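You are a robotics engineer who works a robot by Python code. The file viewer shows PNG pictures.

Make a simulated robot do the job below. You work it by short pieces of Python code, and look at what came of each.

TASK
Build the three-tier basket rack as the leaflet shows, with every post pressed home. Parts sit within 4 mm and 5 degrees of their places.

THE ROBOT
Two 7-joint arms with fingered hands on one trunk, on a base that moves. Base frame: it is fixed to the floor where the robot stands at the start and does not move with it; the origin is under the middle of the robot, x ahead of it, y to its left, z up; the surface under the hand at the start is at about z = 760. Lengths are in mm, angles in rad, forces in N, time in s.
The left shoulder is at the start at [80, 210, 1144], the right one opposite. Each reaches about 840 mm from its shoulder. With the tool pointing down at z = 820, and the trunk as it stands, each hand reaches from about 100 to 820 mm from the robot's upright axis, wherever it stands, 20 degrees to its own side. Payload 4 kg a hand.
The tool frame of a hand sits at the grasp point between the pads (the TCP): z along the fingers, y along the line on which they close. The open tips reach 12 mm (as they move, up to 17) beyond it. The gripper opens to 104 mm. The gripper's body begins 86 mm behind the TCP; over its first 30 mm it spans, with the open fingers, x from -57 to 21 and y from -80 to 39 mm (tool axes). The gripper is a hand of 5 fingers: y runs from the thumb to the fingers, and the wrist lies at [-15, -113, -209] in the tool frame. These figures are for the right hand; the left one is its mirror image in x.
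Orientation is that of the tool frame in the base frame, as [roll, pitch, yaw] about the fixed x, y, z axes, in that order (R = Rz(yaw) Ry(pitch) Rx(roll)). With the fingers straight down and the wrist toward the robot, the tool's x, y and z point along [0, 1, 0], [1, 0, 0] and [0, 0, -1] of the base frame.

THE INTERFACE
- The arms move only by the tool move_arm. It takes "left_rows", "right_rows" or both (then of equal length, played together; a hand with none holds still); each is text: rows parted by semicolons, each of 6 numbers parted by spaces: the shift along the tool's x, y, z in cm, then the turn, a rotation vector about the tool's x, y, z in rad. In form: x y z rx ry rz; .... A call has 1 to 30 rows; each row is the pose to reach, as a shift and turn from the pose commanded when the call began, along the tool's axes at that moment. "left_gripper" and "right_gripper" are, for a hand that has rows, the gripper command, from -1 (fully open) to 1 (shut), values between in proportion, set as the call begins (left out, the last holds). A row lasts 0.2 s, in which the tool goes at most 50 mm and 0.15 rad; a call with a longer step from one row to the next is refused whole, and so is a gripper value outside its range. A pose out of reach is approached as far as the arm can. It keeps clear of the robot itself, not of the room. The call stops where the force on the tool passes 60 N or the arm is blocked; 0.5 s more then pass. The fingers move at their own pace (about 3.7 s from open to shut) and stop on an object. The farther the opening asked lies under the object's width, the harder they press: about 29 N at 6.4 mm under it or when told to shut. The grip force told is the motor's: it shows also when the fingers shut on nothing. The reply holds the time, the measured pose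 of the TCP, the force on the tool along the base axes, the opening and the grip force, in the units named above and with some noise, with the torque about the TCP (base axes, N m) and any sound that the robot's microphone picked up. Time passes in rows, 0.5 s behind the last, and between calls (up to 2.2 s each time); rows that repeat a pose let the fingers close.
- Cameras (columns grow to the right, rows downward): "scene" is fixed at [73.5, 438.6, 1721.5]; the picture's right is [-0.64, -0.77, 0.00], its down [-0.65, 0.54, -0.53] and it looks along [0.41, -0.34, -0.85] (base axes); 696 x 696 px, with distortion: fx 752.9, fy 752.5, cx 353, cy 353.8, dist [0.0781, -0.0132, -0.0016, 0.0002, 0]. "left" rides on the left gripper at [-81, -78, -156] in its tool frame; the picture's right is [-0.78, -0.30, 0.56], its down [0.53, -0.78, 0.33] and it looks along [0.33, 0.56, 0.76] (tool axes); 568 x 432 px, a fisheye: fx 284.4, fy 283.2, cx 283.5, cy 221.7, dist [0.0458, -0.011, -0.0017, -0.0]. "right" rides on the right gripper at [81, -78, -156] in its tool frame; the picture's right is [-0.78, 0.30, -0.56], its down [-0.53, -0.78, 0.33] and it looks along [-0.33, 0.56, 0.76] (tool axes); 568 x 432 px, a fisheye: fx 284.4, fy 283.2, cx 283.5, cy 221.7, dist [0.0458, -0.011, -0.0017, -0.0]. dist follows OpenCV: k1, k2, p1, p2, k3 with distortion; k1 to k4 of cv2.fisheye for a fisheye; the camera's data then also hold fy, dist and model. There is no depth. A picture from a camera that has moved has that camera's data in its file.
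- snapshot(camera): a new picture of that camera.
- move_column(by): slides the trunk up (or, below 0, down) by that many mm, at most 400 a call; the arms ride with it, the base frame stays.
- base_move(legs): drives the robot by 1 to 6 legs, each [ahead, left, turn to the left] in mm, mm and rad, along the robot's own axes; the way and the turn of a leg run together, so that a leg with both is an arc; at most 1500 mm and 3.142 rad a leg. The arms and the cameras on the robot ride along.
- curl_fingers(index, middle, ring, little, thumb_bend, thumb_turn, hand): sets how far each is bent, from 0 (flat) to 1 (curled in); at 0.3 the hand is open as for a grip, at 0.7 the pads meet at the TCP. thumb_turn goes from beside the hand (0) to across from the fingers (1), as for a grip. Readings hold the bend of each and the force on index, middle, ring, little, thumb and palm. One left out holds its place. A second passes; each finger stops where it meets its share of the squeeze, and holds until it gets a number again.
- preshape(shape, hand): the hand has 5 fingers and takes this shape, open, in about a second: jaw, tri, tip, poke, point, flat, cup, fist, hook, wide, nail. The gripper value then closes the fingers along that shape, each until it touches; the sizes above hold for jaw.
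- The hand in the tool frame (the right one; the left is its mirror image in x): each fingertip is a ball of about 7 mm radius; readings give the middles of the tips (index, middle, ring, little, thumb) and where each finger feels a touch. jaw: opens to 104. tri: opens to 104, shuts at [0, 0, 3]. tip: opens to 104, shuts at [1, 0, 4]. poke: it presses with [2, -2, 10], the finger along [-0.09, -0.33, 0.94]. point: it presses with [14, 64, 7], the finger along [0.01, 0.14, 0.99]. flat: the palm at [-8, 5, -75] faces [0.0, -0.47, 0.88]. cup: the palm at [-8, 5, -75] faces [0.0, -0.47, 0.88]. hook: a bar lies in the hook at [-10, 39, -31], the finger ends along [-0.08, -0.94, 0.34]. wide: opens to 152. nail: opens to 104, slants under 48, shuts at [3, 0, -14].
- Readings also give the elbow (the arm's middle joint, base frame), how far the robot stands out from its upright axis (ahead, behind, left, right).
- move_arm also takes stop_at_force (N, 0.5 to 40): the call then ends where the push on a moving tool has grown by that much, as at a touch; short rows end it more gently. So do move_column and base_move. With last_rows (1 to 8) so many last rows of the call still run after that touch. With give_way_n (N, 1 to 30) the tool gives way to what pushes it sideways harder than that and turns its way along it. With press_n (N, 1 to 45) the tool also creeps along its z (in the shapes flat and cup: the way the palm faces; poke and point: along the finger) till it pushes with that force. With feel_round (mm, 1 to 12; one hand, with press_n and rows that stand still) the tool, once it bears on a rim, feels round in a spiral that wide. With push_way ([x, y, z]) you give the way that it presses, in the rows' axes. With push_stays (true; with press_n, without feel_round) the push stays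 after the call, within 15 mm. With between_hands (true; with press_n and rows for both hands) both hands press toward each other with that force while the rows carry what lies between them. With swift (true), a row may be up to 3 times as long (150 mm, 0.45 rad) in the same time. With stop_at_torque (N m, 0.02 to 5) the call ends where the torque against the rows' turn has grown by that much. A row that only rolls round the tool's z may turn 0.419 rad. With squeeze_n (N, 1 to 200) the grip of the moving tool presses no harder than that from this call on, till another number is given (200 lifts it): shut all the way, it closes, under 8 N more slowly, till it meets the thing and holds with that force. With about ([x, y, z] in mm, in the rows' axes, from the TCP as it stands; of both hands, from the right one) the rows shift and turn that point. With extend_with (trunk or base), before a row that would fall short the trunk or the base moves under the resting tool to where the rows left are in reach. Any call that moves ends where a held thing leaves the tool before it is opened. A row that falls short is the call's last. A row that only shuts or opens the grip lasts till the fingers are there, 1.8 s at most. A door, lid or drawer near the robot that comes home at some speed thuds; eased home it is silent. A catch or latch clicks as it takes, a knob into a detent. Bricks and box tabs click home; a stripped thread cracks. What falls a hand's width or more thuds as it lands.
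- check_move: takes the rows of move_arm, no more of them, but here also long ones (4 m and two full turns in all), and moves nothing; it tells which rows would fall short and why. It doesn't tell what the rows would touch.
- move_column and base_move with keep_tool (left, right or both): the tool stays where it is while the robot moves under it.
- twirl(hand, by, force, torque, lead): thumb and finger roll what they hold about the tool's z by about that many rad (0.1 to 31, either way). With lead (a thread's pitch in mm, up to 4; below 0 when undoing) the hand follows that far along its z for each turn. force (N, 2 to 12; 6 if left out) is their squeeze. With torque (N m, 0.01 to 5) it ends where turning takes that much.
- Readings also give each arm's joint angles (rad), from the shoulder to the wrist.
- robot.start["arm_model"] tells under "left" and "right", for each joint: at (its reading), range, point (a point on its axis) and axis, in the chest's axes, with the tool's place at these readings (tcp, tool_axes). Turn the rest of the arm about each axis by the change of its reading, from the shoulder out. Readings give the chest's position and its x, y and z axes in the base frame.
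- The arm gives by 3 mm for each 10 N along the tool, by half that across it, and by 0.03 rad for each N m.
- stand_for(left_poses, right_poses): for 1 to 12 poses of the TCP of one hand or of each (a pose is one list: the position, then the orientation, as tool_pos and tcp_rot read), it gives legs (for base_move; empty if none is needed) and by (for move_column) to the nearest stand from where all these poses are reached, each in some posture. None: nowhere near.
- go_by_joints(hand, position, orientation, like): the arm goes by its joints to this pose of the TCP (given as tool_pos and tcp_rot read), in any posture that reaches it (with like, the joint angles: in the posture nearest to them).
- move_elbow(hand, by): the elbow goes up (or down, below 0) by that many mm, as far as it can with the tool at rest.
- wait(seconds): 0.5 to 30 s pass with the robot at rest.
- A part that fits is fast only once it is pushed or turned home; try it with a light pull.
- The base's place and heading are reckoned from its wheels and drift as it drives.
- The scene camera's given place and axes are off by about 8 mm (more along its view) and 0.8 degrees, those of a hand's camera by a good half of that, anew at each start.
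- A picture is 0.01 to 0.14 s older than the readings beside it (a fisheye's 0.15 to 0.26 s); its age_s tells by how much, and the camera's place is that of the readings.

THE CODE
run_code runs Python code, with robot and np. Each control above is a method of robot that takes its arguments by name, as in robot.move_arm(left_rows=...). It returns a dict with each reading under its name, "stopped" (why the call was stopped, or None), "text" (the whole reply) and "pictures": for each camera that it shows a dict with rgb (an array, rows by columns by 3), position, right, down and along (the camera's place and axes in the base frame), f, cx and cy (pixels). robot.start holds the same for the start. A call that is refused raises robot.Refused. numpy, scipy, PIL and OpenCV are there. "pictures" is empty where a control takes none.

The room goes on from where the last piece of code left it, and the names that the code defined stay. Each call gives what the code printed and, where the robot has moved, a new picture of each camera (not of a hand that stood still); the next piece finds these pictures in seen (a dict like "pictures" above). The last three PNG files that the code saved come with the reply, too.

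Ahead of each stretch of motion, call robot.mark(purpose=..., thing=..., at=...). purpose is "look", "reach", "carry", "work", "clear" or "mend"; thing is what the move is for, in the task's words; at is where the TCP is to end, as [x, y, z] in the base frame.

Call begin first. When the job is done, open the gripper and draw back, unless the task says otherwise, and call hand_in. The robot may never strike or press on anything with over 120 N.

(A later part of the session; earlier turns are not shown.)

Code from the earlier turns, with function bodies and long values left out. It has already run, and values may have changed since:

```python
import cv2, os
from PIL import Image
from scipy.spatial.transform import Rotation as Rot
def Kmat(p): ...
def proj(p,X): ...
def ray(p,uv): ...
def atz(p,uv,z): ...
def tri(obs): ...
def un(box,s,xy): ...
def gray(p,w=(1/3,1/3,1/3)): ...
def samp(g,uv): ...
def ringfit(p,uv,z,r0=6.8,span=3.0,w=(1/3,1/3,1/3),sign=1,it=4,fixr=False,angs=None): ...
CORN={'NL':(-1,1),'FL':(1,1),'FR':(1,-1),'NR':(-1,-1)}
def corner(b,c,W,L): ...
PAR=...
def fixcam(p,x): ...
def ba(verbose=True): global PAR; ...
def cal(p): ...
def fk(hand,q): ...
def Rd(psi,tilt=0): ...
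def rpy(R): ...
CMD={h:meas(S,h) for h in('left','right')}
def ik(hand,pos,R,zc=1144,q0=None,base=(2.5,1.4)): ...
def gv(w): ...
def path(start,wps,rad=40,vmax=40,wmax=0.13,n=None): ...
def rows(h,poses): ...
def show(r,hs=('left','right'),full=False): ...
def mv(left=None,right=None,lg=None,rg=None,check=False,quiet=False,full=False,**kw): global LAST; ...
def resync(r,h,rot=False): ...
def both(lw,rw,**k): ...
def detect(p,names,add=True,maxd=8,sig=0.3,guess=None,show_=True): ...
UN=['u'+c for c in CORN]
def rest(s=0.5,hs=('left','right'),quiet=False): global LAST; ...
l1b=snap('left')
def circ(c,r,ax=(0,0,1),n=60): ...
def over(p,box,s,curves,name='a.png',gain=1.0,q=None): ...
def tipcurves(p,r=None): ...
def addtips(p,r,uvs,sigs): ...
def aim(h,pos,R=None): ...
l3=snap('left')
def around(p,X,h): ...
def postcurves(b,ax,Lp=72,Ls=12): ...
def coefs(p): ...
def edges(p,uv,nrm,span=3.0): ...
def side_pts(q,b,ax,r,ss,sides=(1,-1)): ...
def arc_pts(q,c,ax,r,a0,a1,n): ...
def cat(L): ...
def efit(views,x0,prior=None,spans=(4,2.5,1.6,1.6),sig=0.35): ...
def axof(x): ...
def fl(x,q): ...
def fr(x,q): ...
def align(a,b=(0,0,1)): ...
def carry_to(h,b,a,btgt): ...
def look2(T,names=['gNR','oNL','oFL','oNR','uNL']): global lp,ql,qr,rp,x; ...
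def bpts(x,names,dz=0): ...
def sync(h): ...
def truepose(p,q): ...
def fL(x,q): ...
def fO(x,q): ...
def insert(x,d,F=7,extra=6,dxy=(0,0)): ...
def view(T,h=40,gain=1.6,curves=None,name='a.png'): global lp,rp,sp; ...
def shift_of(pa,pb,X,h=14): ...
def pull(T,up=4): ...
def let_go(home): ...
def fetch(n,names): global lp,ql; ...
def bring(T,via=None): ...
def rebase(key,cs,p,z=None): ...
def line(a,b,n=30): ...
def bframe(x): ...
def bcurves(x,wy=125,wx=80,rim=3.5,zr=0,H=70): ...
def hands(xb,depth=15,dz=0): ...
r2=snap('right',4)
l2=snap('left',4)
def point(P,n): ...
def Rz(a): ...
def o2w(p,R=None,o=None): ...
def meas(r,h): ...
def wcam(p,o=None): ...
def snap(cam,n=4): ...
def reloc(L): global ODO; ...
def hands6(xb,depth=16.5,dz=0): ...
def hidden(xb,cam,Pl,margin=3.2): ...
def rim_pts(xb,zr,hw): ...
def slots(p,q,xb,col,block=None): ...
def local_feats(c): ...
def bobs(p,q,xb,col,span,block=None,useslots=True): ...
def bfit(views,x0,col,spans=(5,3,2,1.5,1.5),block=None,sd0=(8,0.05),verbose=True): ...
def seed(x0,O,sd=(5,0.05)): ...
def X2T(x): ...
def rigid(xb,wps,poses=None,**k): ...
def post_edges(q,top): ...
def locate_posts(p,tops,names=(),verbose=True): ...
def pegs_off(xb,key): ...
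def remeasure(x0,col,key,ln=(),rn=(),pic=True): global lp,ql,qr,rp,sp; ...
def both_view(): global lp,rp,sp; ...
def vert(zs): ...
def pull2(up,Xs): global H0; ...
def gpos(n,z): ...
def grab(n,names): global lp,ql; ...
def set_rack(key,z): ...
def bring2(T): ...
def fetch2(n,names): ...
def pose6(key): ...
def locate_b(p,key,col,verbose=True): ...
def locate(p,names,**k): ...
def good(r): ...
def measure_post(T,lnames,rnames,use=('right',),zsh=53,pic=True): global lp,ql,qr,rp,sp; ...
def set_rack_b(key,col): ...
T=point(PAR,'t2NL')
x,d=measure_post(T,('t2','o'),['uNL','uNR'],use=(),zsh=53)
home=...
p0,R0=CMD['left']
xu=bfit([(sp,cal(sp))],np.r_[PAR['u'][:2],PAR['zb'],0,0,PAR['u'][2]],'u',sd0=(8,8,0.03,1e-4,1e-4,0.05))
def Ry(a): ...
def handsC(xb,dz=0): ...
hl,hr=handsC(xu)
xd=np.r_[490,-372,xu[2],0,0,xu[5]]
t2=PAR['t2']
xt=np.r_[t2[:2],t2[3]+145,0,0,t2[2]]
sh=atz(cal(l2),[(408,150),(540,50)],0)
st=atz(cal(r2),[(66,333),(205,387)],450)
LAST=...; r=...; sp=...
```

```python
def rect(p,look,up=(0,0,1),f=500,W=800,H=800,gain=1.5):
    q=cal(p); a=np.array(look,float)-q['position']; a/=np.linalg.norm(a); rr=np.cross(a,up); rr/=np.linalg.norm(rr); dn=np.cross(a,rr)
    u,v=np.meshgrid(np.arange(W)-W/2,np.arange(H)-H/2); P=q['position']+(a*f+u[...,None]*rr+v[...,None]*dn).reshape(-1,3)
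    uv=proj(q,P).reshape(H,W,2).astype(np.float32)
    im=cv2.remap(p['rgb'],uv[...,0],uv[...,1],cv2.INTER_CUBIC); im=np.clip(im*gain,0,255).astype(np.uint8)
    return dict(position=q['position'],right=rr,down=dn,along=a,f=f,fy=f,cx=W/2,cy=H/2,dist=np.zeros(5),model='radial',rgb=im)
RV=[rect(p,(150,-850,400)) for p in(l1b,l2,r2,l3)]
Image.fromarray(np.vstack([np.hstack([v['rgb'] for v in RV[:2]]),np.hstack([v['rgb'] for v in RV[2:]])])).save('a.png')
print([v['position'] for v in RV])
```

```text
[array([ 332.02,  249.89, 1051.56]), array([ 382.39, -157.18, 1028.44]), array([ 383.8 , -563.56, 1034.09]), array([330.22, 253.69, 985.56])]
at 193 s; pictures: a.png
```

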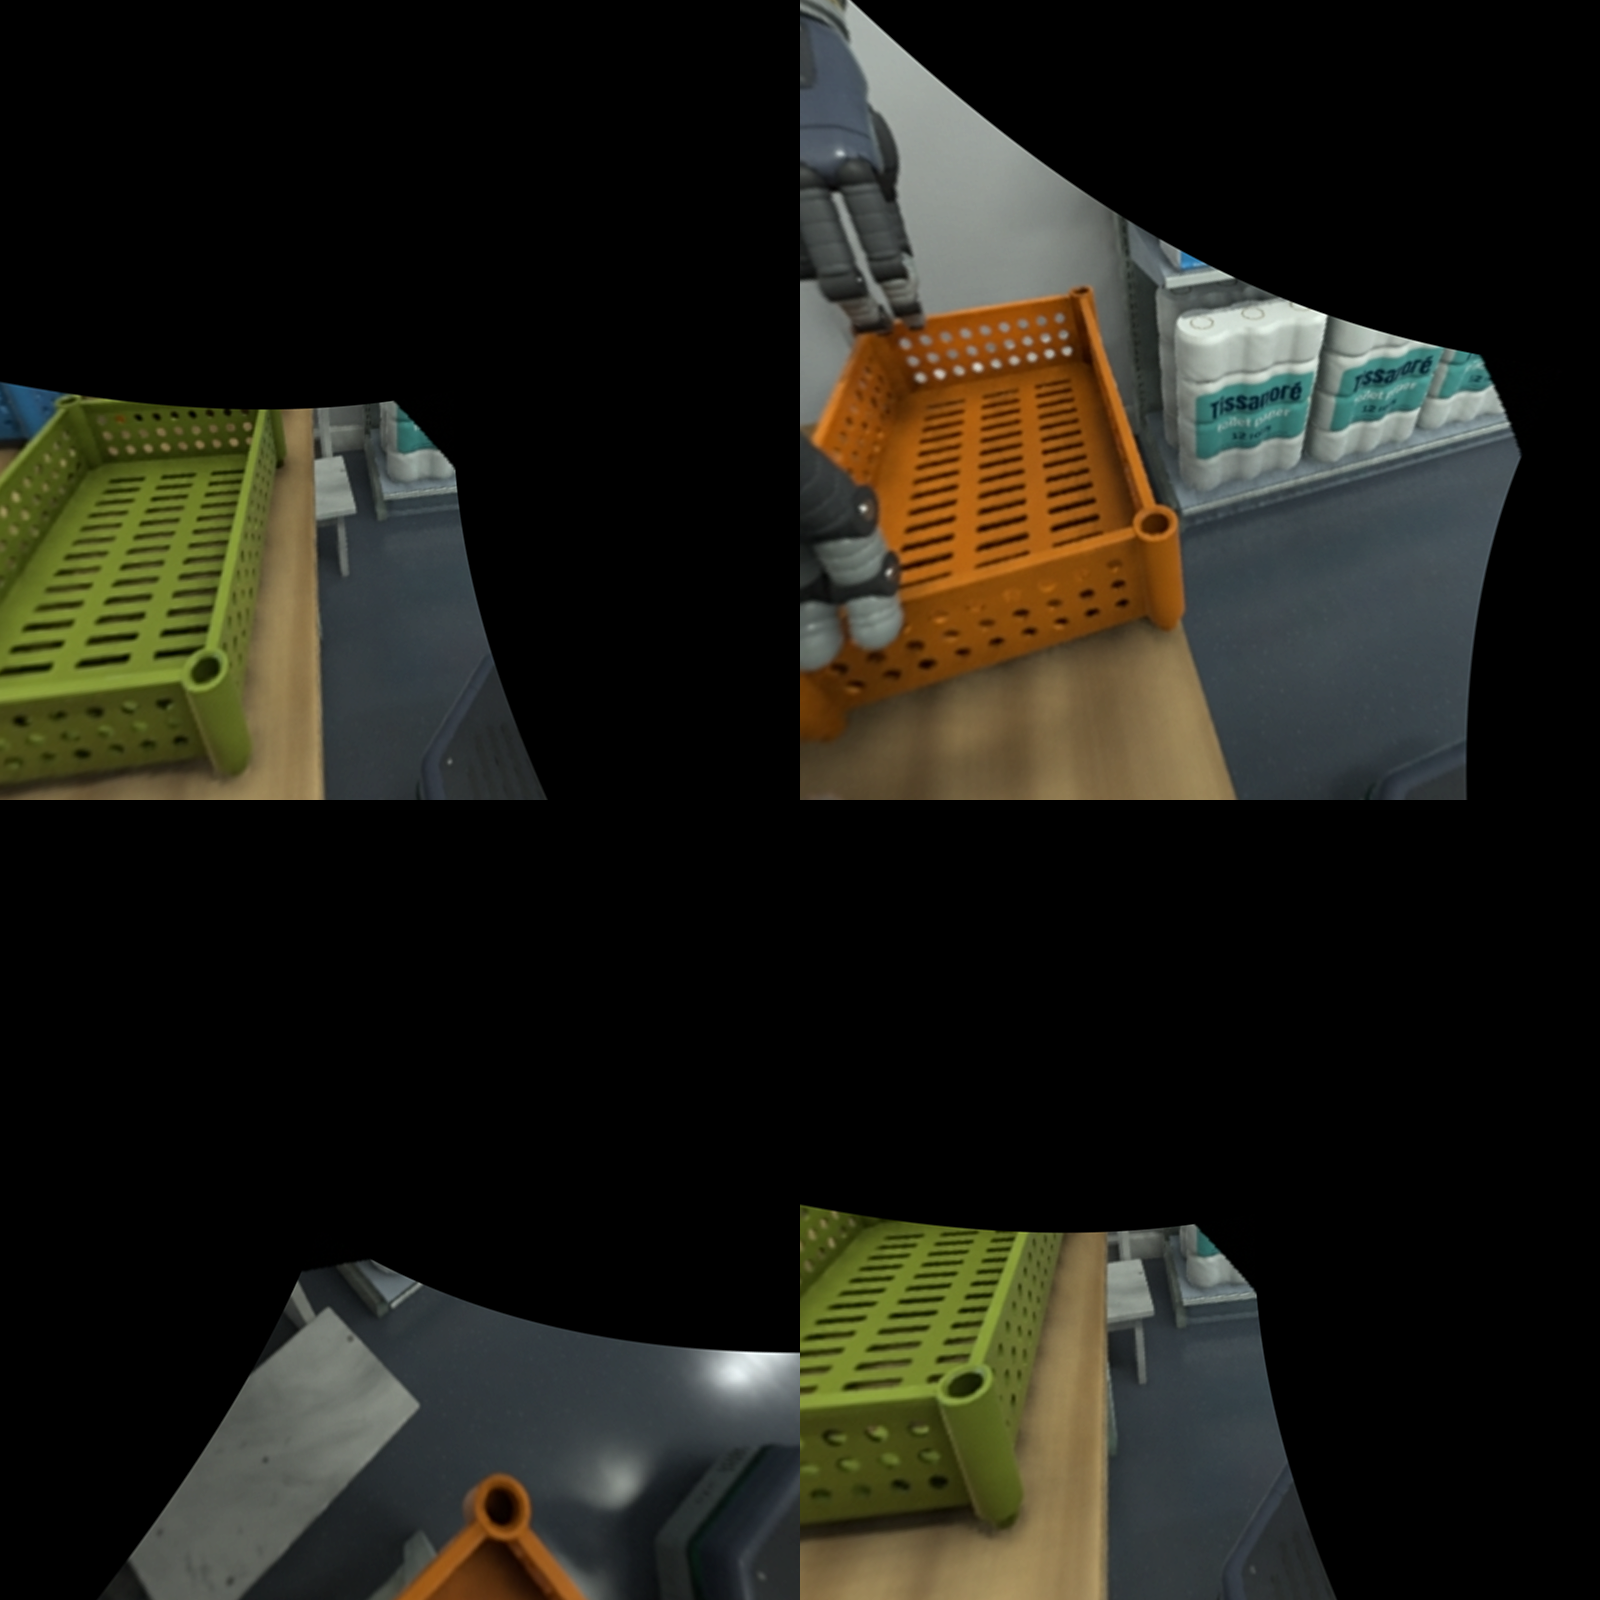

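```python
print('shelf corner',tri([(RV[0],np.array([381,503.])),(RV[1],np.array([381,516.])),(RV[2],np.array([388,503.]))]))
robot.mark(purpose='reach',thing='blue basket',at=hr[0].tolist())
r=robot.base_move(legs=[[5,-132,0.26]]); LAST=r; print(r['stopped'],r['robot x, y, heading'],r['stands out'])
r=rest(0.5,quiet=True); sync('left'); sync('right'); show(r,full=True)
sp=snap('scene',6); rp=snap('right',5); lp=snap('left',5)
T3=['t3'+c for c in CORN]
detect(sp,T3+UN,add=False); a=detect(rp,UN,add=False); b=detect(lp,T3,add=False)
```

```text
shelf corner (array([ 203.8 , -826.93,   81.63]), [array([ 1.7, -0.9]), array([-0.1,  0.8]), array([-1.8,  1.4])])
None [23.9, -288.5, 0.252] [570.0, 270.0, 505.0, 500.0]
t 195.3 stopped None
   left_mean force : [0.23, -0.04, -0.18]
   right_mean force : [-0.05, -0.29, 0.38]
left [ 348.76   61.61 1120.7 ] err [0. 0. 0.] rot err mrad [0. 0. 0.] F [-0.2, -0.6, 0.9] M [-0.04, -0.01, -0.04] w 41.1 gf 0.1 [0.0, 0.1, 0.0, 0.0, 0.0, 0.0]
   tips [[-9.6, 28.1, 3.9], [7.8, 27.8, 3.8], [23.8, -7.4, -55.7], [36.1, -8.1, -62.1], [-0.3, -29.3, 2.3]] bend [0.54, 0.53, 0.95, 0.96, 0.54, 1.0] q [1.225, 0.925, -0.885, 2.075, 1.258, -1.754, -0.126] elbow [49.5, 168.0, 1101.2] chest [25.1, -286.3, 1295.1]
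right [ 565.27 -378.68 1085.6 ] err [0. 0. 0.] rot err mrad [0. 0. 0.] F [-0.4, -0.4, 0.0] M [0.01, 0.02, 0.03] w 35.3 gf 0.0 [0.0, 0.0, 0.0, 0.0, 0.1, 0.0]
   tips [[8.8, 25.5, 5.0], [-8.5, 25.4, 3.7], [-25.3, -6.5, -54.7], [-36.9, -8.1, -62.4], [-0.4, -26.1, 2.9]] bend [0.55, 0.56, 0.95, 0.97, 0.56, 1.0] q [0.92, 1.082, -0.976, 1.529, 1.443, -1.595, -0.71] elbow [345.9, -640.7, 1144.1] chest [25.1, -286.3, 1295.1]
t3NL scene [387.99 298.87] d [-0.08  0.08] r 6.21 rms 0.49 in 1.00 xy [418.96 101.5 ] OK
t3FL scene [314.38 205.33] d [ 0.04 -0.05] r 5.93 rms 0.10 in 1.00 xy [577.49  79.05] OK
t3FR scene [485.11 126.24] d [-0.07 -0.01] r 5.93 rms 0.20 in 1.00 xy [ 542.76 -168.67] OK
t3NR scene [568.31 205.95] d [ 0.8  -0.67] r 2.05 rms 0.91 in 0.92 xy [ 384.33 -147.97] rej
uNL scene [448.73 202.2 ] d [-0.85  0.42] r 7.51 rms 0.97 in 0.69 xy [ 614.13 -204.97] rej
uFL scene [387.97 143.64] d [ 0.07 -0.03] r 5.90 rms 0.38 in 1.00 xy [ 773.57 -216.92] OK
uFR scene [501.71  82.6 ] d [-0.07  0.02] r 5.67 rms 0.29 in 1.00 xy [ 757.68 -466.43] OK
uNR scene [566.17 134.25] d [-0.18  0.13] r 5.79 rms 0.22 in 1.00 xy [ 597.93 -455.92] OK
uNL right [247.39 216.47] d [ 0.59 -1.28] r 5.57 rms 0.30 in 1.00 xy [ 614.37 -203.77] OK
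uFL right [318.56 255.94] d [1.17 1.46] r 4.11 rms 0.90 in 1.00 xy [ 776.86 -218.75] rej
uFR right [292.94 386.09] d [ 0.81 -0.58] r 7.17 rms 0.38 in 1.00 xy [ 759.08 -465.43] OK
uNR right [201.07 363.67] d [-0.21 -1.33] r 6.00 rms 0.26 in 1.00 xy [ 597.21 -454.56] OK
t3NL left [252.3 264.3] d [-0.28 -0.79] r 5.92 rms 0.25 in 1.00 xy [419.93 101.09] OK
t3FL left [203.53 182.71] d [-4.42  4.17] r 14.45 rms 1.18 in 0.65 xy [580.32  88.  ] rej
t3FR left [335.46  46.39] d [-0.67  0.4 ] r 5.72 rms 0.49 in 1.00 xy [ 543.2  -167.81] OK
t3NR left [432.    87.58] d [-0.98  0.56] r 6.01 rms 0.20 in 1.00 xy [ 384.73 -145.43] OK
at 195 s; pictures: scene, right, left
```

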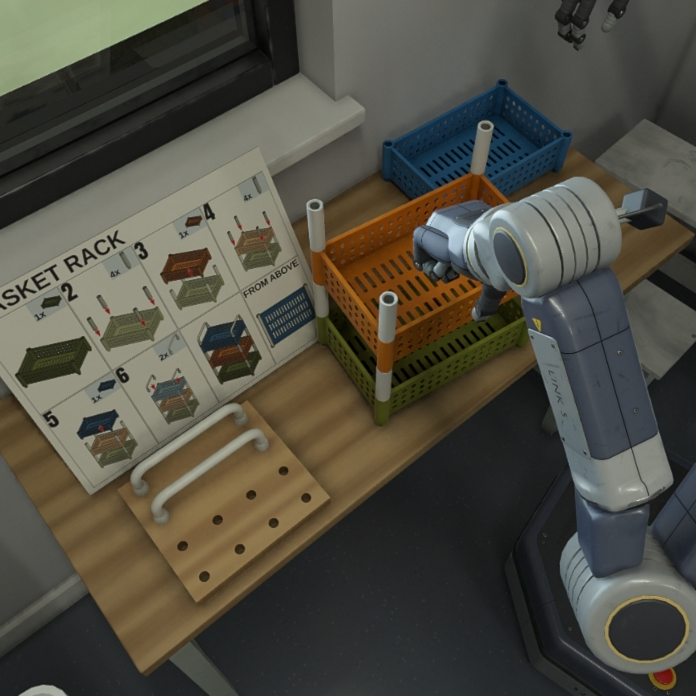

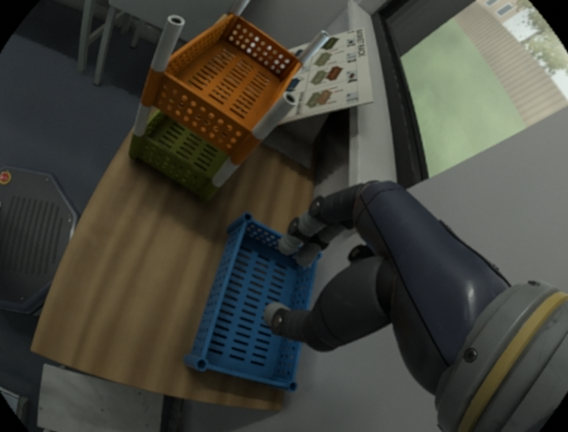

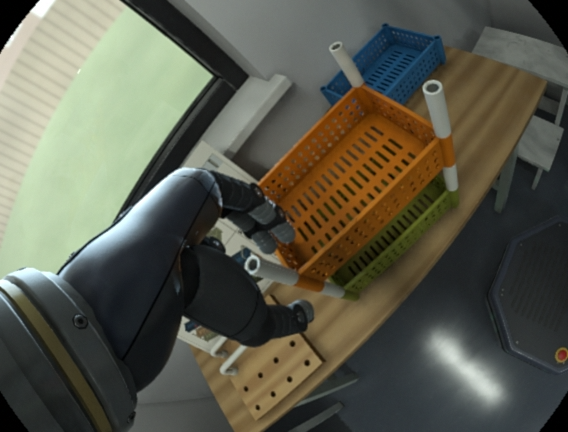

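```python
a.pop('uFR',None); reloc([(rp,a),(lp,b)])
def armpts(h,r=None):
    r=r or LAST; _,_,pts=fk(h,r[h+'_joint angles']); A=np.array(r['chest axes']).T
    return np.array([o2w(np.array(r['chest position'])+A@p) for p in pts])
def clearance(h,ztop=1065):
    P=armpts(h); S_=np.vstack([line(P[1],P[3],15),line(P[3],P[5],20)]); F=bframe(np.r_[PAR['t2'][:2],0,0,0,PAR['t2'][2]])
    Rk=np.vstack([F(line([sx*80,sy*125,761],[sx*80,sy*125,ztop],30)) for sx,sy in CORN.values()]+[F(line([-80,-125,990],[-80,125,990],20)),F(line([-80,-125,990],[80,-125,990],20)),F(line([-80,125,990],[80,125,990],20))])
    D=np.linalg.norm(S_[:,None]-Rk[None],axis=2); i,j=np.unravel_index(D.argmin(),D.shape)
    print(h,'elbow',P[3],'wrist',P[5],'axis to rack %.0f'%D.min(),'at',S_[i]); return D.min()
xd=np.r_[490,-372,xu[2],0,0,xu[5]]
hr=handsC(xu,52)[1]; hl=handsC(xd)[0]
m=both([(np.r_[hl[0][:2],1118],hl[1])],[(hr[0]+[-15,0,60],hr[1]),hr],rad=30,vmax=32)
c=mv(**m,check=True)
c2=robot.check_move(left_rows=rows('left',[m['left'][-1],hl]),right_rows=rows('right',[hr,handsC(xu)[1]])); print(c2['text'][:400])
if 'every row is in reach' in c['text'] and 'every row is in reach' in c2['text']:
    r=mv(**m,rg=gv(36),lg=gv(36),full=True); rest(0.5,quiet=True)
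    clearance('left'); clearance('right')
    sp=snap('scene',6); rp=snap('right',5); lp=snap('left',5)
    xr=bfit([(rp,cal(rp))],xu,'u'); detect(sp,UN,add=False)
```

```text
ODO [ 0.05 -4.36 -1.13] res [-0.31  0.99  0.39  0.82 -0.63  1.05  0.09 -0.03  0.09 -0.01]
every row is in reach
left fingertips at the last pose, as now bent (base frame): [[443.0, -288.0, 1113.0], [444.0, -271.0, 1113.0], [410.0, -253.0, 1173.0], [410.0, -241.0, 1179.0], [387.0, -275.0, 1114.0]]
right fingertips at the last pose, as now bent (base frame): [[705.0, -433.0, 869.0], [720.0, -434.0, 877.0], [709.0, -466.0, 938.0], [717.0, -467.0, 949.0], [710.0, -485.0, 874.0]]
every row is in reach
left fingertips at the last pose, as now bent (base frame): [[443.0, -288.0, 822.0], [444.0, -271.0, 822.0], [410.0, -253.0, 882.0], [410.0, -241.0, 888.0], [387.0, -276.0, 823.0]]
right fingertips at the last pose, as now bent (base frame): [[706.0, -433.0, 817.0], [721.0, -434.0, 825.0], [709.0, -466.0, 886.0], [717.0, -467.0, 897.0], [710.0, -485.0, 822.0]]
t 199.0 stopped None
   left joints allow a turn about the tool's z of : [3.665, -1.92]
   right joints allow a turn about the tool's z of : [4.363, -1.571]
left [ 416.61 -281.52 1117.  ] err [ 1.    0.53 -1.  ] rot err mrad [ 7.16  2.13 -3.84] F [-0.2, -0.4, 0.5] M [0.0, -0.02, -0.03] w 36.4 gf 0.0 [0.1, 0.0, 0.0, 0.0, 0.0, 0.1]
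   tips [[-9.0, 25.7, 4.4], [8.2, 25.5, 3.0], [25.0, -7.1, -56.2], [37.4, -7.6, -62.0], [-0.2, -26.3, 2.7]] bend [0.56, 0.56, 0.95, 0.96, 0.55, 1.0] q [-0.016, 1.346, -1.269, 1.883, 0.768, -1.822, 1.311] elbow [326.8, 23.8, 1222.9] chest [26.6, -286.7, 1294.1]
right [ 708.3  -463.35  874.7 ] err [-1.32 -0.21 -1.7 ] rot err mrad [ 2.16 -2.81  0.45] F [0.1, 0.2, 0.5] M [-0.01, 0.01, 0.0] w 35.3 gf 0.0 [0.1, 0.0, 0.1, 0.1, 0.0, 0.0]
   tips [[8.8, 25.5, 5.0], [-8.5, 25.4, 3.7], [-25.3, -6.5, -54.7], [-36.9, -8.1, -62.4], [-0.4, -26.1, 2.9]] bend [0.55, 0.56, 0.95, 0.97, 0.56, 1.0] q [0.848, 0.859, -0.969, 0.852, 1.363, -1.047, -1.801] elbow [325.8, -604.9, 1090.5] chest [26.6, -286.7, 1294.1]
left elbow [ 326.7    18.54 1221.86] wrist [ 302.19 -262.05 1327.07] axis to rack 200 at [ 326.7    18.54 1221.86]
right elbow [ 327.59 -611.52 1088.63] wrist [ 625.47 -574.48 1071.68] axis to rack 413 at [ 594.11 -578.38 1073.47]
u ['right'] [ 685.83 -334.81  841.64] mrad [  4.55   0.12 -62.8 ] sd [0.11 0.15 0.17 0.81 1.01 0.52] n 198 med 0.23 in 0.82
uNL scene [448.23 201.67] d [-1.36 -0.12] r 7.47 rms 0.89 in 0.77 xy [ 615.45 -205.14] rej
uFL scene [387.98 143.64] d [ 0.08 -0.02] r 5.87 rms 0.37 in 1.00 xy [ 773.55 -216.93] OK
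uFR scene [500.67  82.56] d [-1.11 -0.01] r 4.45 rms 0.76 in 1.00 xy [ 758.93 -465.13] rej
uNR scene [564.96 133.49] d [-1.39 -0.63] r 4.78 rms 0.51 in 0.90 xy [ 600.44 -455.74] rej
at 200 s; pictures: scene, right, left
```

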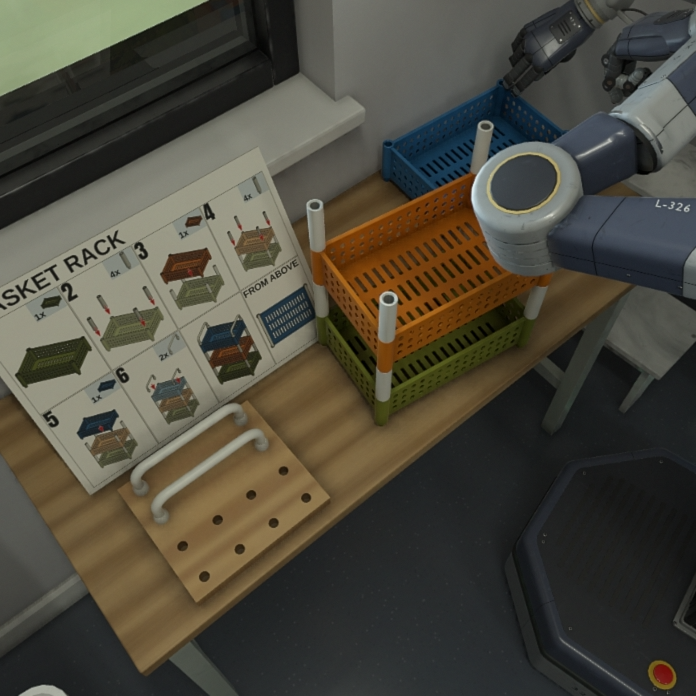

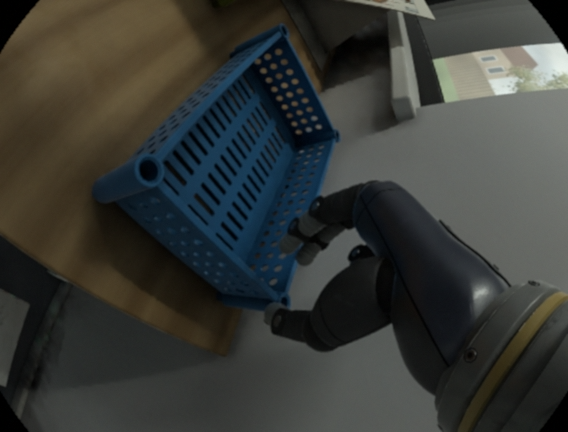

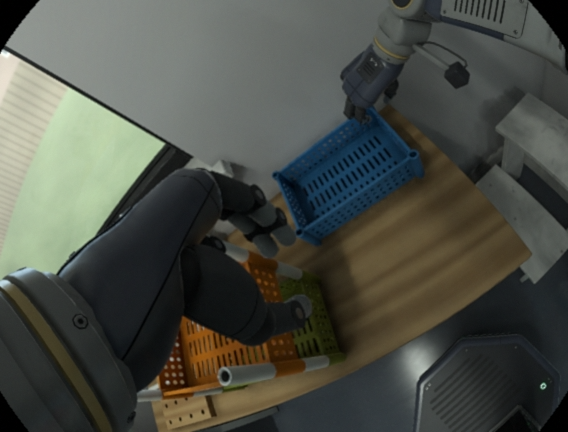

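```python
sync('right'); xg=np.r_[xr[:3],0,0,xr[5]]; hr=handsC(xg)[1]
r=mv(right=path(CMD['right'],[(hr[0]+[0,0,35],hr[1]),hr],vmax=24),quiet=True); rest(0.5,quiet=True)
rp=snap('right',5); xr=bfit([(rp,cal(rp))],xg,'u'); sync('right')
d=handsC(xr)[1][0]-CMD['right'][0]; print('centre by',d)
over(rp,(60,0,420,380),3,bcurves(xr,rim=3,zr=-1.1)+tipcurves(rp),'a.png',1.8)
if np.linalg.norm(d)<7:
    a=(CMD['right'][0]+d*[0.5,0.9,0.5],hr[1])
    r=mv(right=[a]*8,rg=1,squeeze_n=24,full=True)
```

```text
u ['right'] [ 685.5  -333.5   841.94] mrad [  2.42  -4.58 -62.37] sd [0.1  0.25 0.17 0.84 0.83 0.47] n 185 med 0.29 in 0.78
centre by [-2.57  2.55 -1.94]
t 203.3 stopped None
   left_mean force : [-0.02, -0.14, 0.2]
   right_mean force : [-0.2, -0.05, 0.19]
   right_touch : [[6.2, -0.8, 3.8], [-9.0, -1.2, 3.9], None, None, [-1.4, -4.4, 1.5]]
   right joints allow a turn about the tool's z of : [1.396, -0.698]
right [ 708.71 -458.75  823.2 ] err [-2.31  1.71 -0.53] rot err mrad [2.37 0.18 1.18] F [0.7, 0.1, -0.7] M [0.01, 0.01, 0.02] w 0.1 gf 23.3 [10.1, 10.5, 0.0, 0.0, 21.0, 0.0]
   tips [[5.7, 3.2, 4.4], [-9.1, 2.2, 4.1], [-24.3, -6.6, -59.4], [-36.5, -8.3, -65.9], [-1.1, -9.1, 1.4]] bend [0.71, 0.71, 0.98, 0.99, 0.68, 1.0] q [0.757, 0.826, -0.916, 0.665, 1.41, -0.97, -1.963] elbow [331.2, -585.0, 1082.7] chest [26.7, -286.7, 1294.1]
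at 203 s; pictures: scene, right, a.png
```

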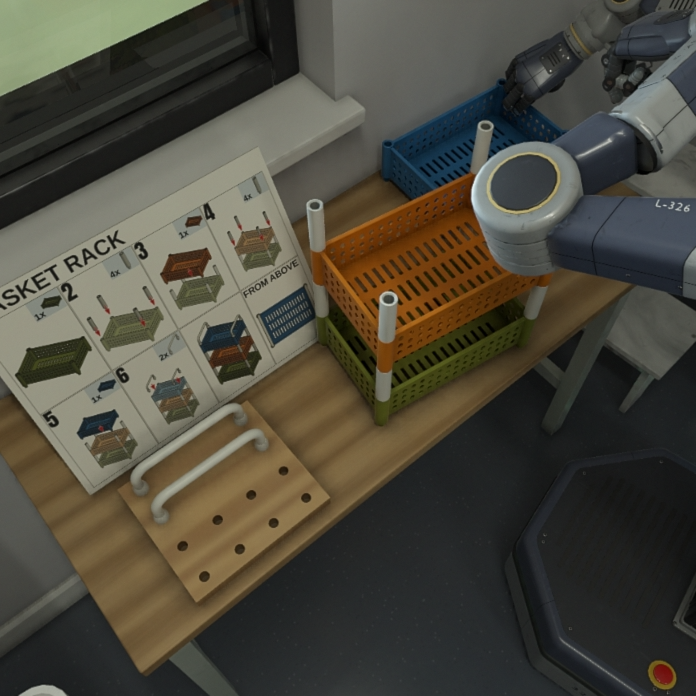

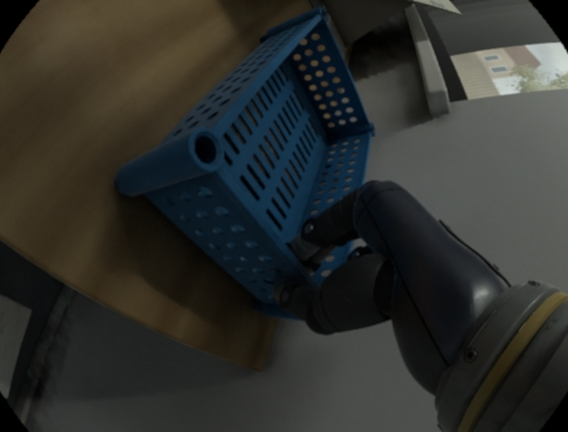

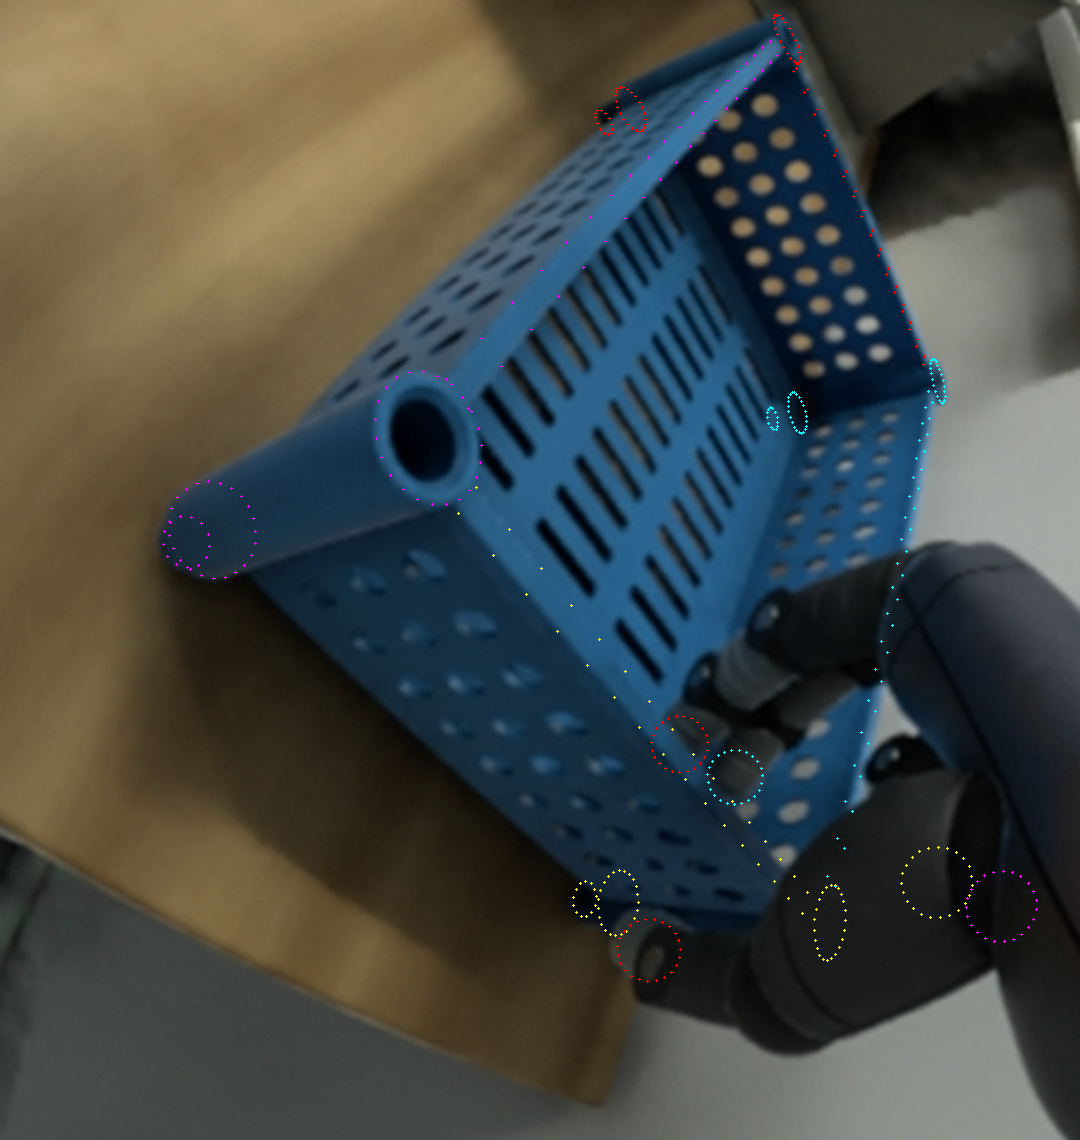

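```python
sync('left'); sync('right'); pr,Rr=CMD['right']; pl,Rl=CMD['left']
m=both([(np.r_[pl[0]-10,pl[1]-2,965],hl[1])],[(pr+[-50,-30,1.5],Rr),(pr+[-206,-34,1.5],Rr)],rad=25,vmax=26)
c=mv(**m,check=True)
if 'every row is in reach' in c['text']:
    robot.mark(purpose='carry',thing='blue basket',at=m['right'][-1][0].tolist())
    r=mv(**m,full=True); rest(0.5,quiet=True)
    clearance('left'); clearance('right')
    sp=snap('scene',6); rp=snap('right',5); lp=snap('left',5)
    x0=xu+[-206,-34,0,0,0,0]
    xr=bfit([(rp,cal(rp))],x0,'u'); xl=bfit([(lp,cal(lp))],xr,'u')
    Image.fromarray(np.hstack([over(lp,(150,40,500,400),3,bcurves(xl,rim=3,zr=-1.1),None,1.5),over(rp,(100,0,400,360),3,bcurves(xr,rim=3,zr=-1.1),None,1.8)])).save('a.png')
```

```text
every row is in reach
left fingertips at the last pose, as now bent (base frame): [[430.0, -291.0, 961.0], [431.0, -274.0, 961.0], [400.0, -255.0, 1021.0], [400.0, -243.0, 1027.0], [380.0, -279.0, 962.0]]
right fingertips at the last pose, as now bent (base frame): [[501.0, -486.0, 819.0], [514.0, -486.0, 825.0], [501.0, -496.0, 890.0], [508.0, -497.0, 900.0], [505.0, -498.0, 824.0]]
t 206.4 stopped None
   right_touch : [[8.6, 0.0, 3.9], [-9.3, -2.8, 2.5], None, None, [-0.5, -3.0, 3.5]]
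   left joints allow a turn about the tool's z of : [4.014, -1.745]
   right joints allow a turn about the tool's z of : [2.269, -3.491]
left [ 404.8  -286.21  966.8 ] err [-1.81 -2.79  1.8 ] rot err mrad [-5.83  2.96  4.14] F [-0.7, 0.0, -0.2] M [0.0, 0.0, -0.01] w 36.4 gf 0.1 [0.1, 0.0, 0.0, 0.0, 0.1, 0.1]
   tips [[-9.0, 25.7, 4.4], [8.2, 25.5, 3.0], [25.0, -7.1, -56.2], [37.4, -7.6, -62.0], [-0.2, -26.3, 2.7]] bend [0.56, 0.56, 0.95, 0.96, 0.55, 1.0] q [0.077, 1.059, -1.653, 1.826, 0.417, -1.529, 1.438] elbow [286.8, 44.1, 1149.8] chest [26.2, -286.6, 1294.6]
right [ 505.47 -492.32  825.1 ] err [2.76 0.43 0.4 ] rot err mrad [ 1.81 -0.12 -4.16] F [0.2, -0.8, -1.7] M [0.04, -0.01, -0.04] w 0.1 gf 23.6 [13.1, 9.3, 0.1, 0.1, 22.7, 0.0]
   tips [[7.5, 4.2, 4.4], [-10.5, 0.6, 2.8], [-25.3, -5.0, -65.8], [-37.1, -5.9, -70.6], [-0.1, -9.5, 2.5]] bend [0.7, 0.71, 1.0, 1.0, 0.68, 1.0] q [1.737, 0.134, -1.15, 1.534, 0.871, -1.415, -2.039] elbow [137.6, -500.1, 996.0] chest [26.2, -286.6, 1294.6]
left elbow [ 289.52   35.74 1149.72] wrist [ 293.12 -263.82 1175.31] axis to rack 136 at [ 291.61 -137.69 1164.54]
right elbow [ 138.94 -508.22  995.77] wrist [ 422.91 -603.7  1020.86] axis to rack 421 at [ 243.56 -543.39 1005.01]
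u ['right'] [ 475.03 -375.11  848.26] mrad [ -5.23  59.49 -57.93] sd [0.32 0.3  0.27 1.54 2.79 1.71] n 49 med 0.33 in 0.86
u ['left'] [ 483.57 -370.83  836.8 ] mrad [ 30.95   9.33 -50.31] sd [0.32 0.38 0.55 4.87 4.32 3.07] n 41 med 0.28 in 0.73
at 207 s; pictures: scene, right, left, a.png
```

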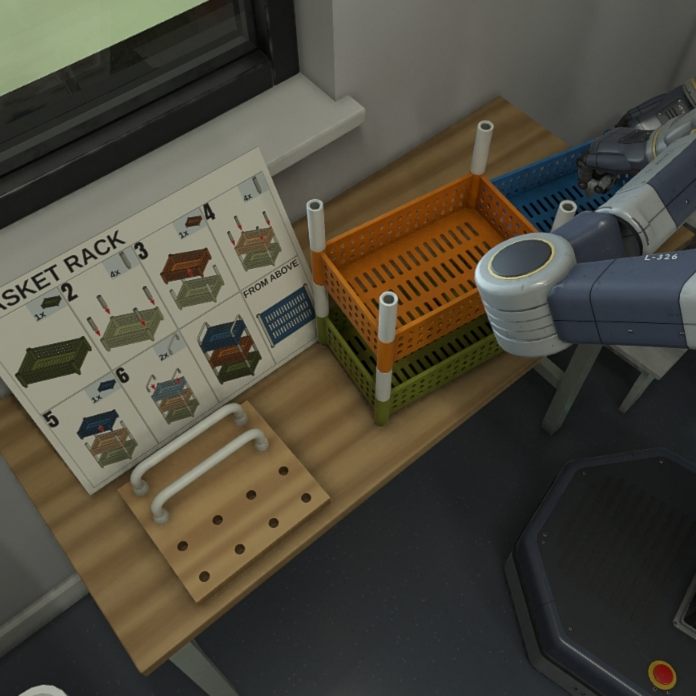

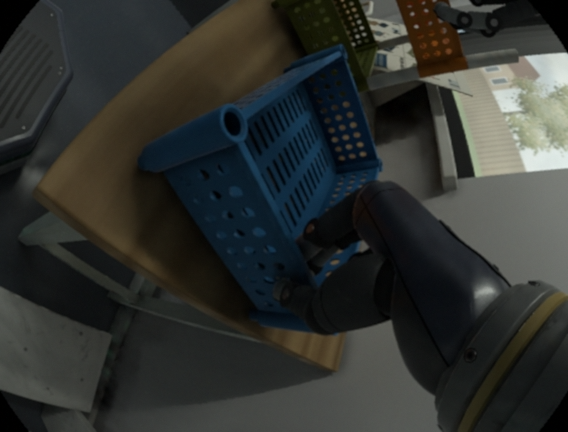

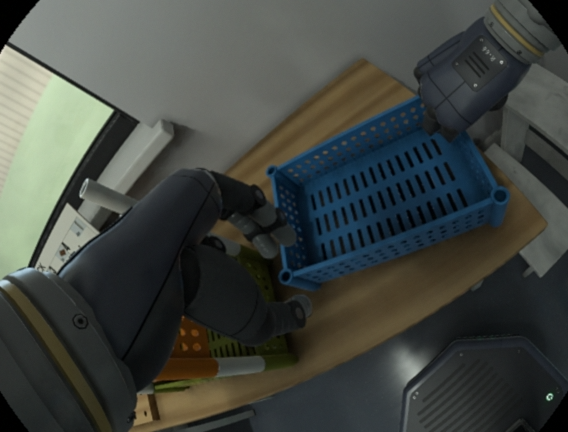

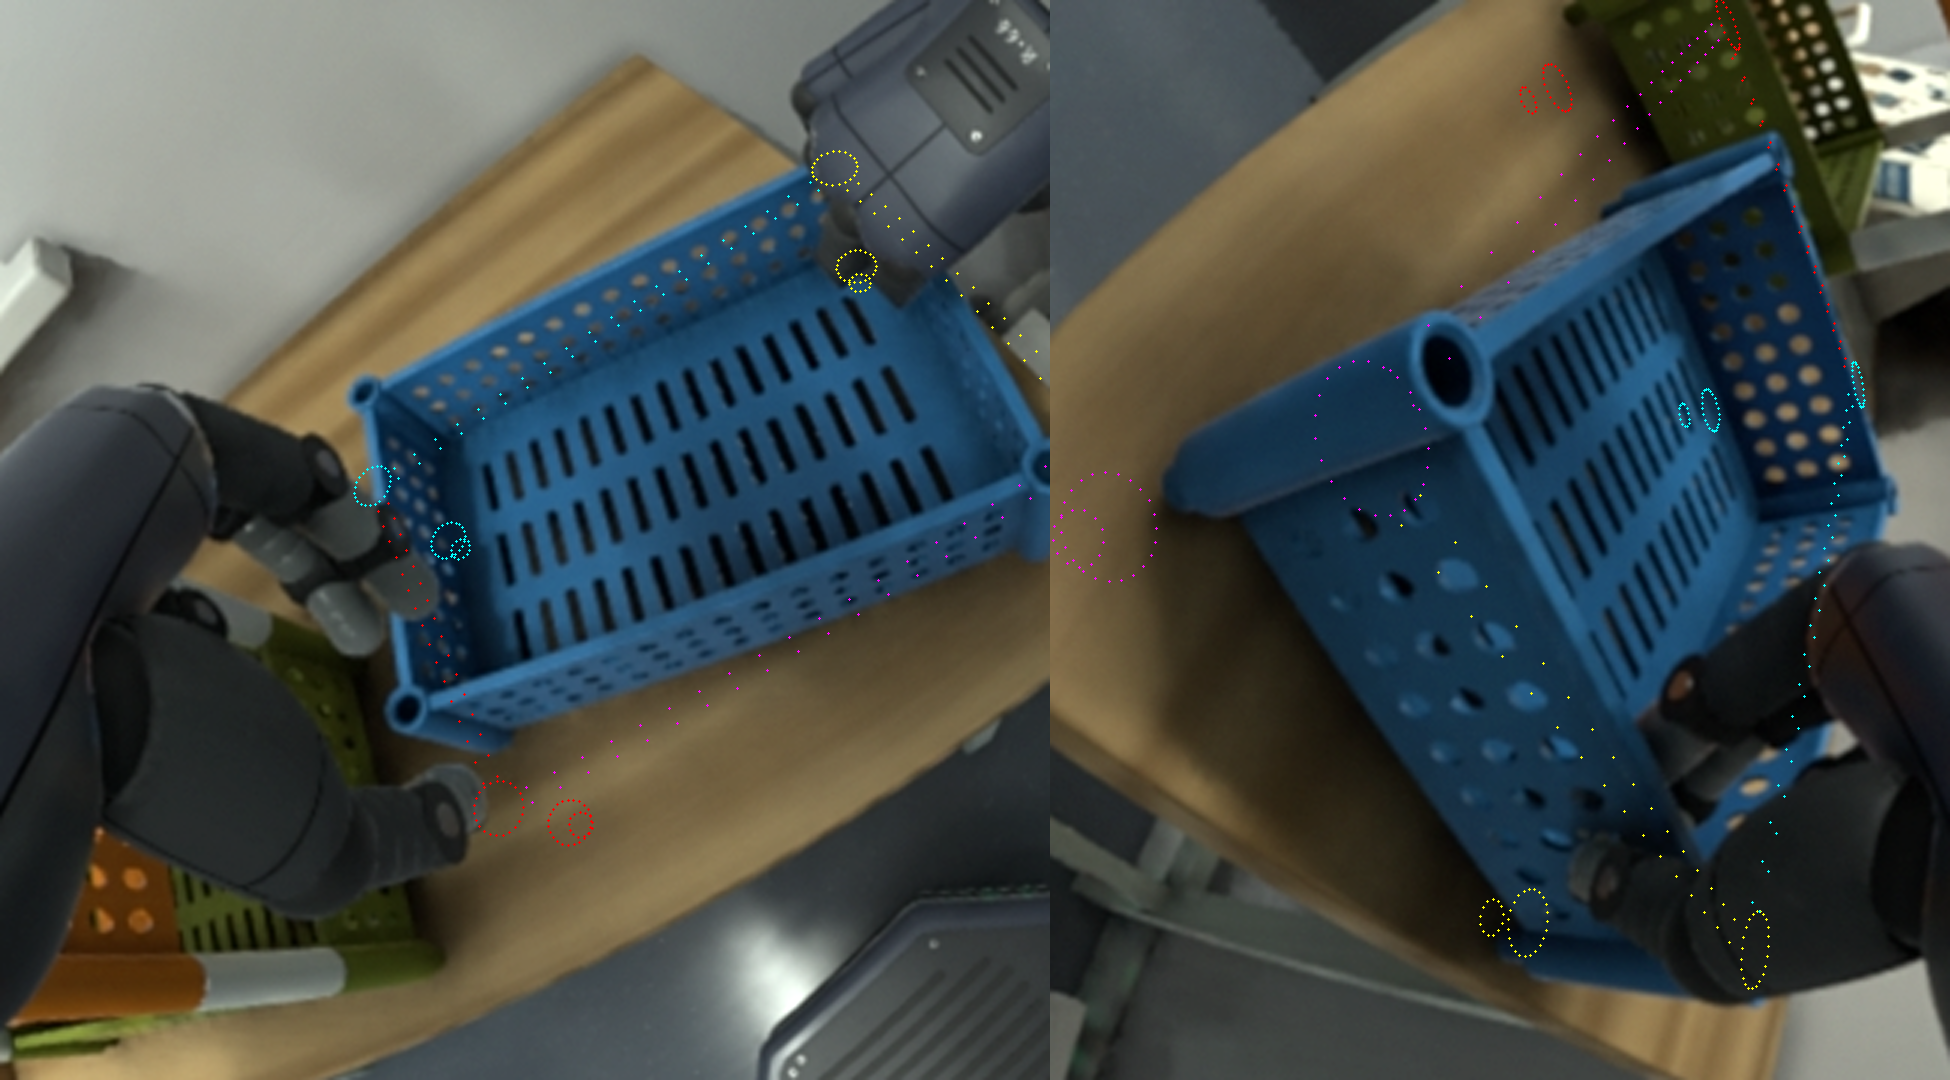

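```python
ql=cal(lp); qr=cal(rp)
x0=seed(x0,[(ql,'NL',(285,276)),(ql,'FL',(271.5,170.5)),(ql,'NR',(499,195)),(qr,'NR',(232.5,123)),(qr,'NL',(343,53)),(qr,'FL',(380,165))],sd=(30,0.3)); print(x0*[1,1,1,1e3,1e3,1e3])
xr=bfit([(rp,qr)],x0,'u'); xl=bfit([(lp,ql)],x0,'u')
print(bpts(xl,CORN,-81))
Image.fromarray(np.hstack([over(lp,(230,40,540,400),3,bcurves(xl,rim=3,zr=-1.1),None,1.5),over(rp,(100,0,400,360),3,bcurves(xr,rim=3,zr=-1.1),None,1.8)])).save('a.png')
```

```text
[ 508.51 -365.8   843.67   -6.82    2.94 -275.07]
u ['right'] [ 507.72 -365.52  843.5 ] mrad [  -9.71    1.97 -268.56] sd [0.17 0.39 0.23 1.06 1.19 0.55] n 157 med 0.37 in 0.76
u ['left'] [ 507.83 -365.85  844.27] mrad [ -10.79    1.78 -275.38] sd [0.08 0.09 0.14 1.46 0.91 0.67] n 213 med 0.10 in 0.98
[[ 464.6  -224.52  761.94]
 [ 618.59 -268.03  761.89]
 [ 550.54 -508.86  764.62]
 [ 396.55 -465.35  764.66]]
at 207 s; pictures: a.png
```

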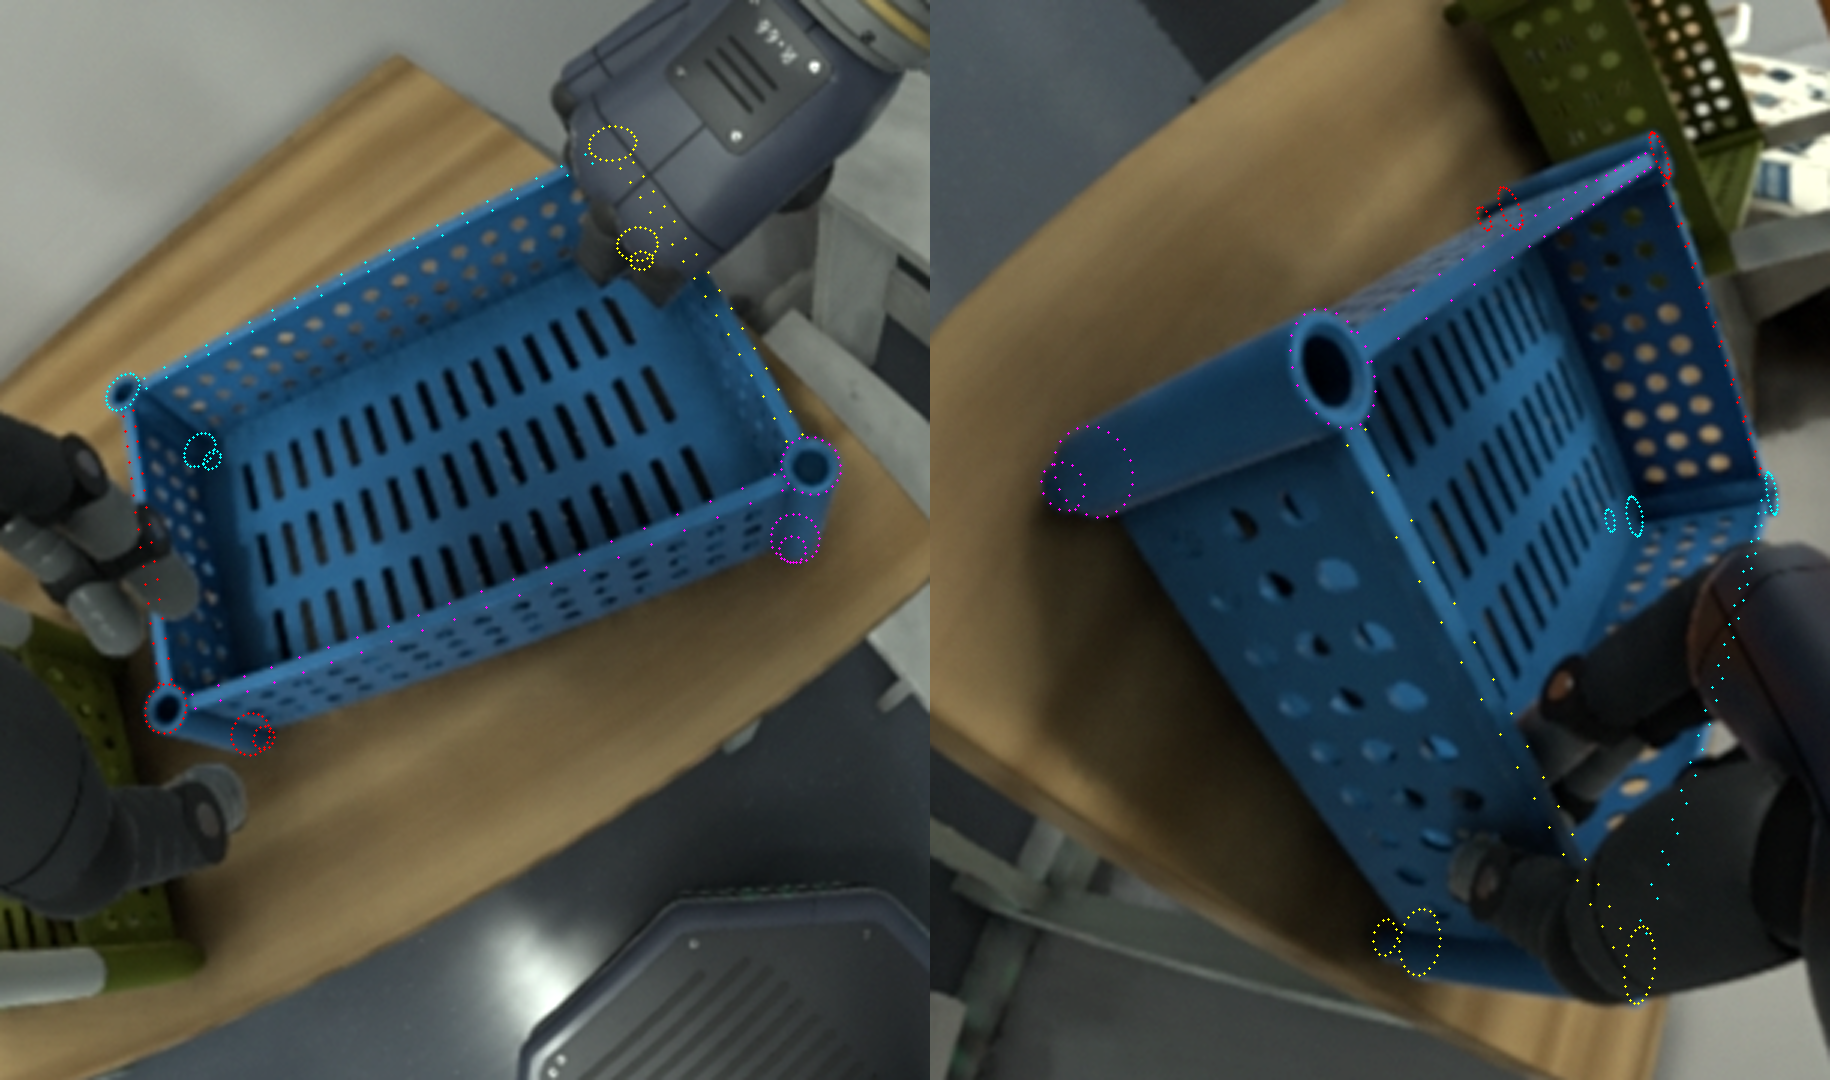

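```python
sync('right'); pr,Rr=CMD['right']
ps=path(CMD['right'],[(pr+[12,3,-1],Rz(0.35)@Rr)],wmax=0.07)
c=mv(right=ps,check=True)
if 'every row is in reach' in c['text']:
    robot.mark(purpose='carry',thing='blue basket',at=ps[-1][0].tolist())
    r=mv(right=ps,full=True); rest(0.5,quiet=True)
    rp=snap('right',5); lp=snap('left',5)
    x0=np.r_[pr+[12,3,0]+Rz(0.35)@(xl[:3]-pr),0,0,xl[5]+0.35]
    xr=bfit([(rp,cal(rp))],x0,'u'); xl=bfit([(lp,cal(lp))],xr,'u')
    Image.fromarray(np.hstack([over(lp,(230,40,560,400),3,bcurves(xl,rim=3,zr=-1.1),None,1.5),over(rp,(100,0,400,360),3,bcurves(xr,rim=3,zr=-1.1),None,1.8)])).save('a.png')
```

```text
every row is in reach
right fingertips at the last pose, as now bent (base frame): [[509.0, -484.0, 817.0], [526.0, -481.0, 826.0], [513.0, -491.0, 894.0], [522.0, -491.0, 903.0], [520.0, -494.0, 822.0]]
t 208.7 stopped None
   right_touch : [[9.7, -0.7, 4.3], [-7.4, -1.9, 3.0], None, None, [0.1, -4.8, 1.8]]
   right joints allow a turn about the tool's z of : [2.618, -3.142]
right [ 516.08 -487.53  823.5 ] err [-1.49  1.79 -0.7 ] rot err mrad [-0.59 -1.21  3.76] F [0.6, -0.2, -0.2] M [0.06, -0.02, -0.08] w 0.1 gf 24.1 [14.3, 9.6, 0.0, 0.0, 23.7, 0.0]
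   tips [[10.2, 2.6, 3.6], [-8.1, 2.2, 2.8], [-25.3, -5.0, -65.8], [-37.1, -5.9, -70.6], [-0.1, -9.5, 2.5]] bend [0.7, 0.71, 1.0, 1.0, 0.68, 1.0] q [1.45, 0.396, -1.091, 1.333, 1.114, -1.489, -2.211] elbow [179.6, -577.3, 1014.8] chest [26.5, -286.9, 1294.4]
u ['right'] [ 477.44 -373.56  846.95] mrad [-21.03 -27.6   59.12] sd [0.13 0.43 0.26 1.07 1.68 1.13] n 76 med 0.40 in 0.70
u ['left'] [ 474.35 -376.4   850.59] mrad [ 3.03 27.67 61.49] sd [0.1  0.35 0.41 7.34 3.17 1.85] n 93 med 0.44 in 0.58
at 209 s; pictures: scene, right, a.png
```

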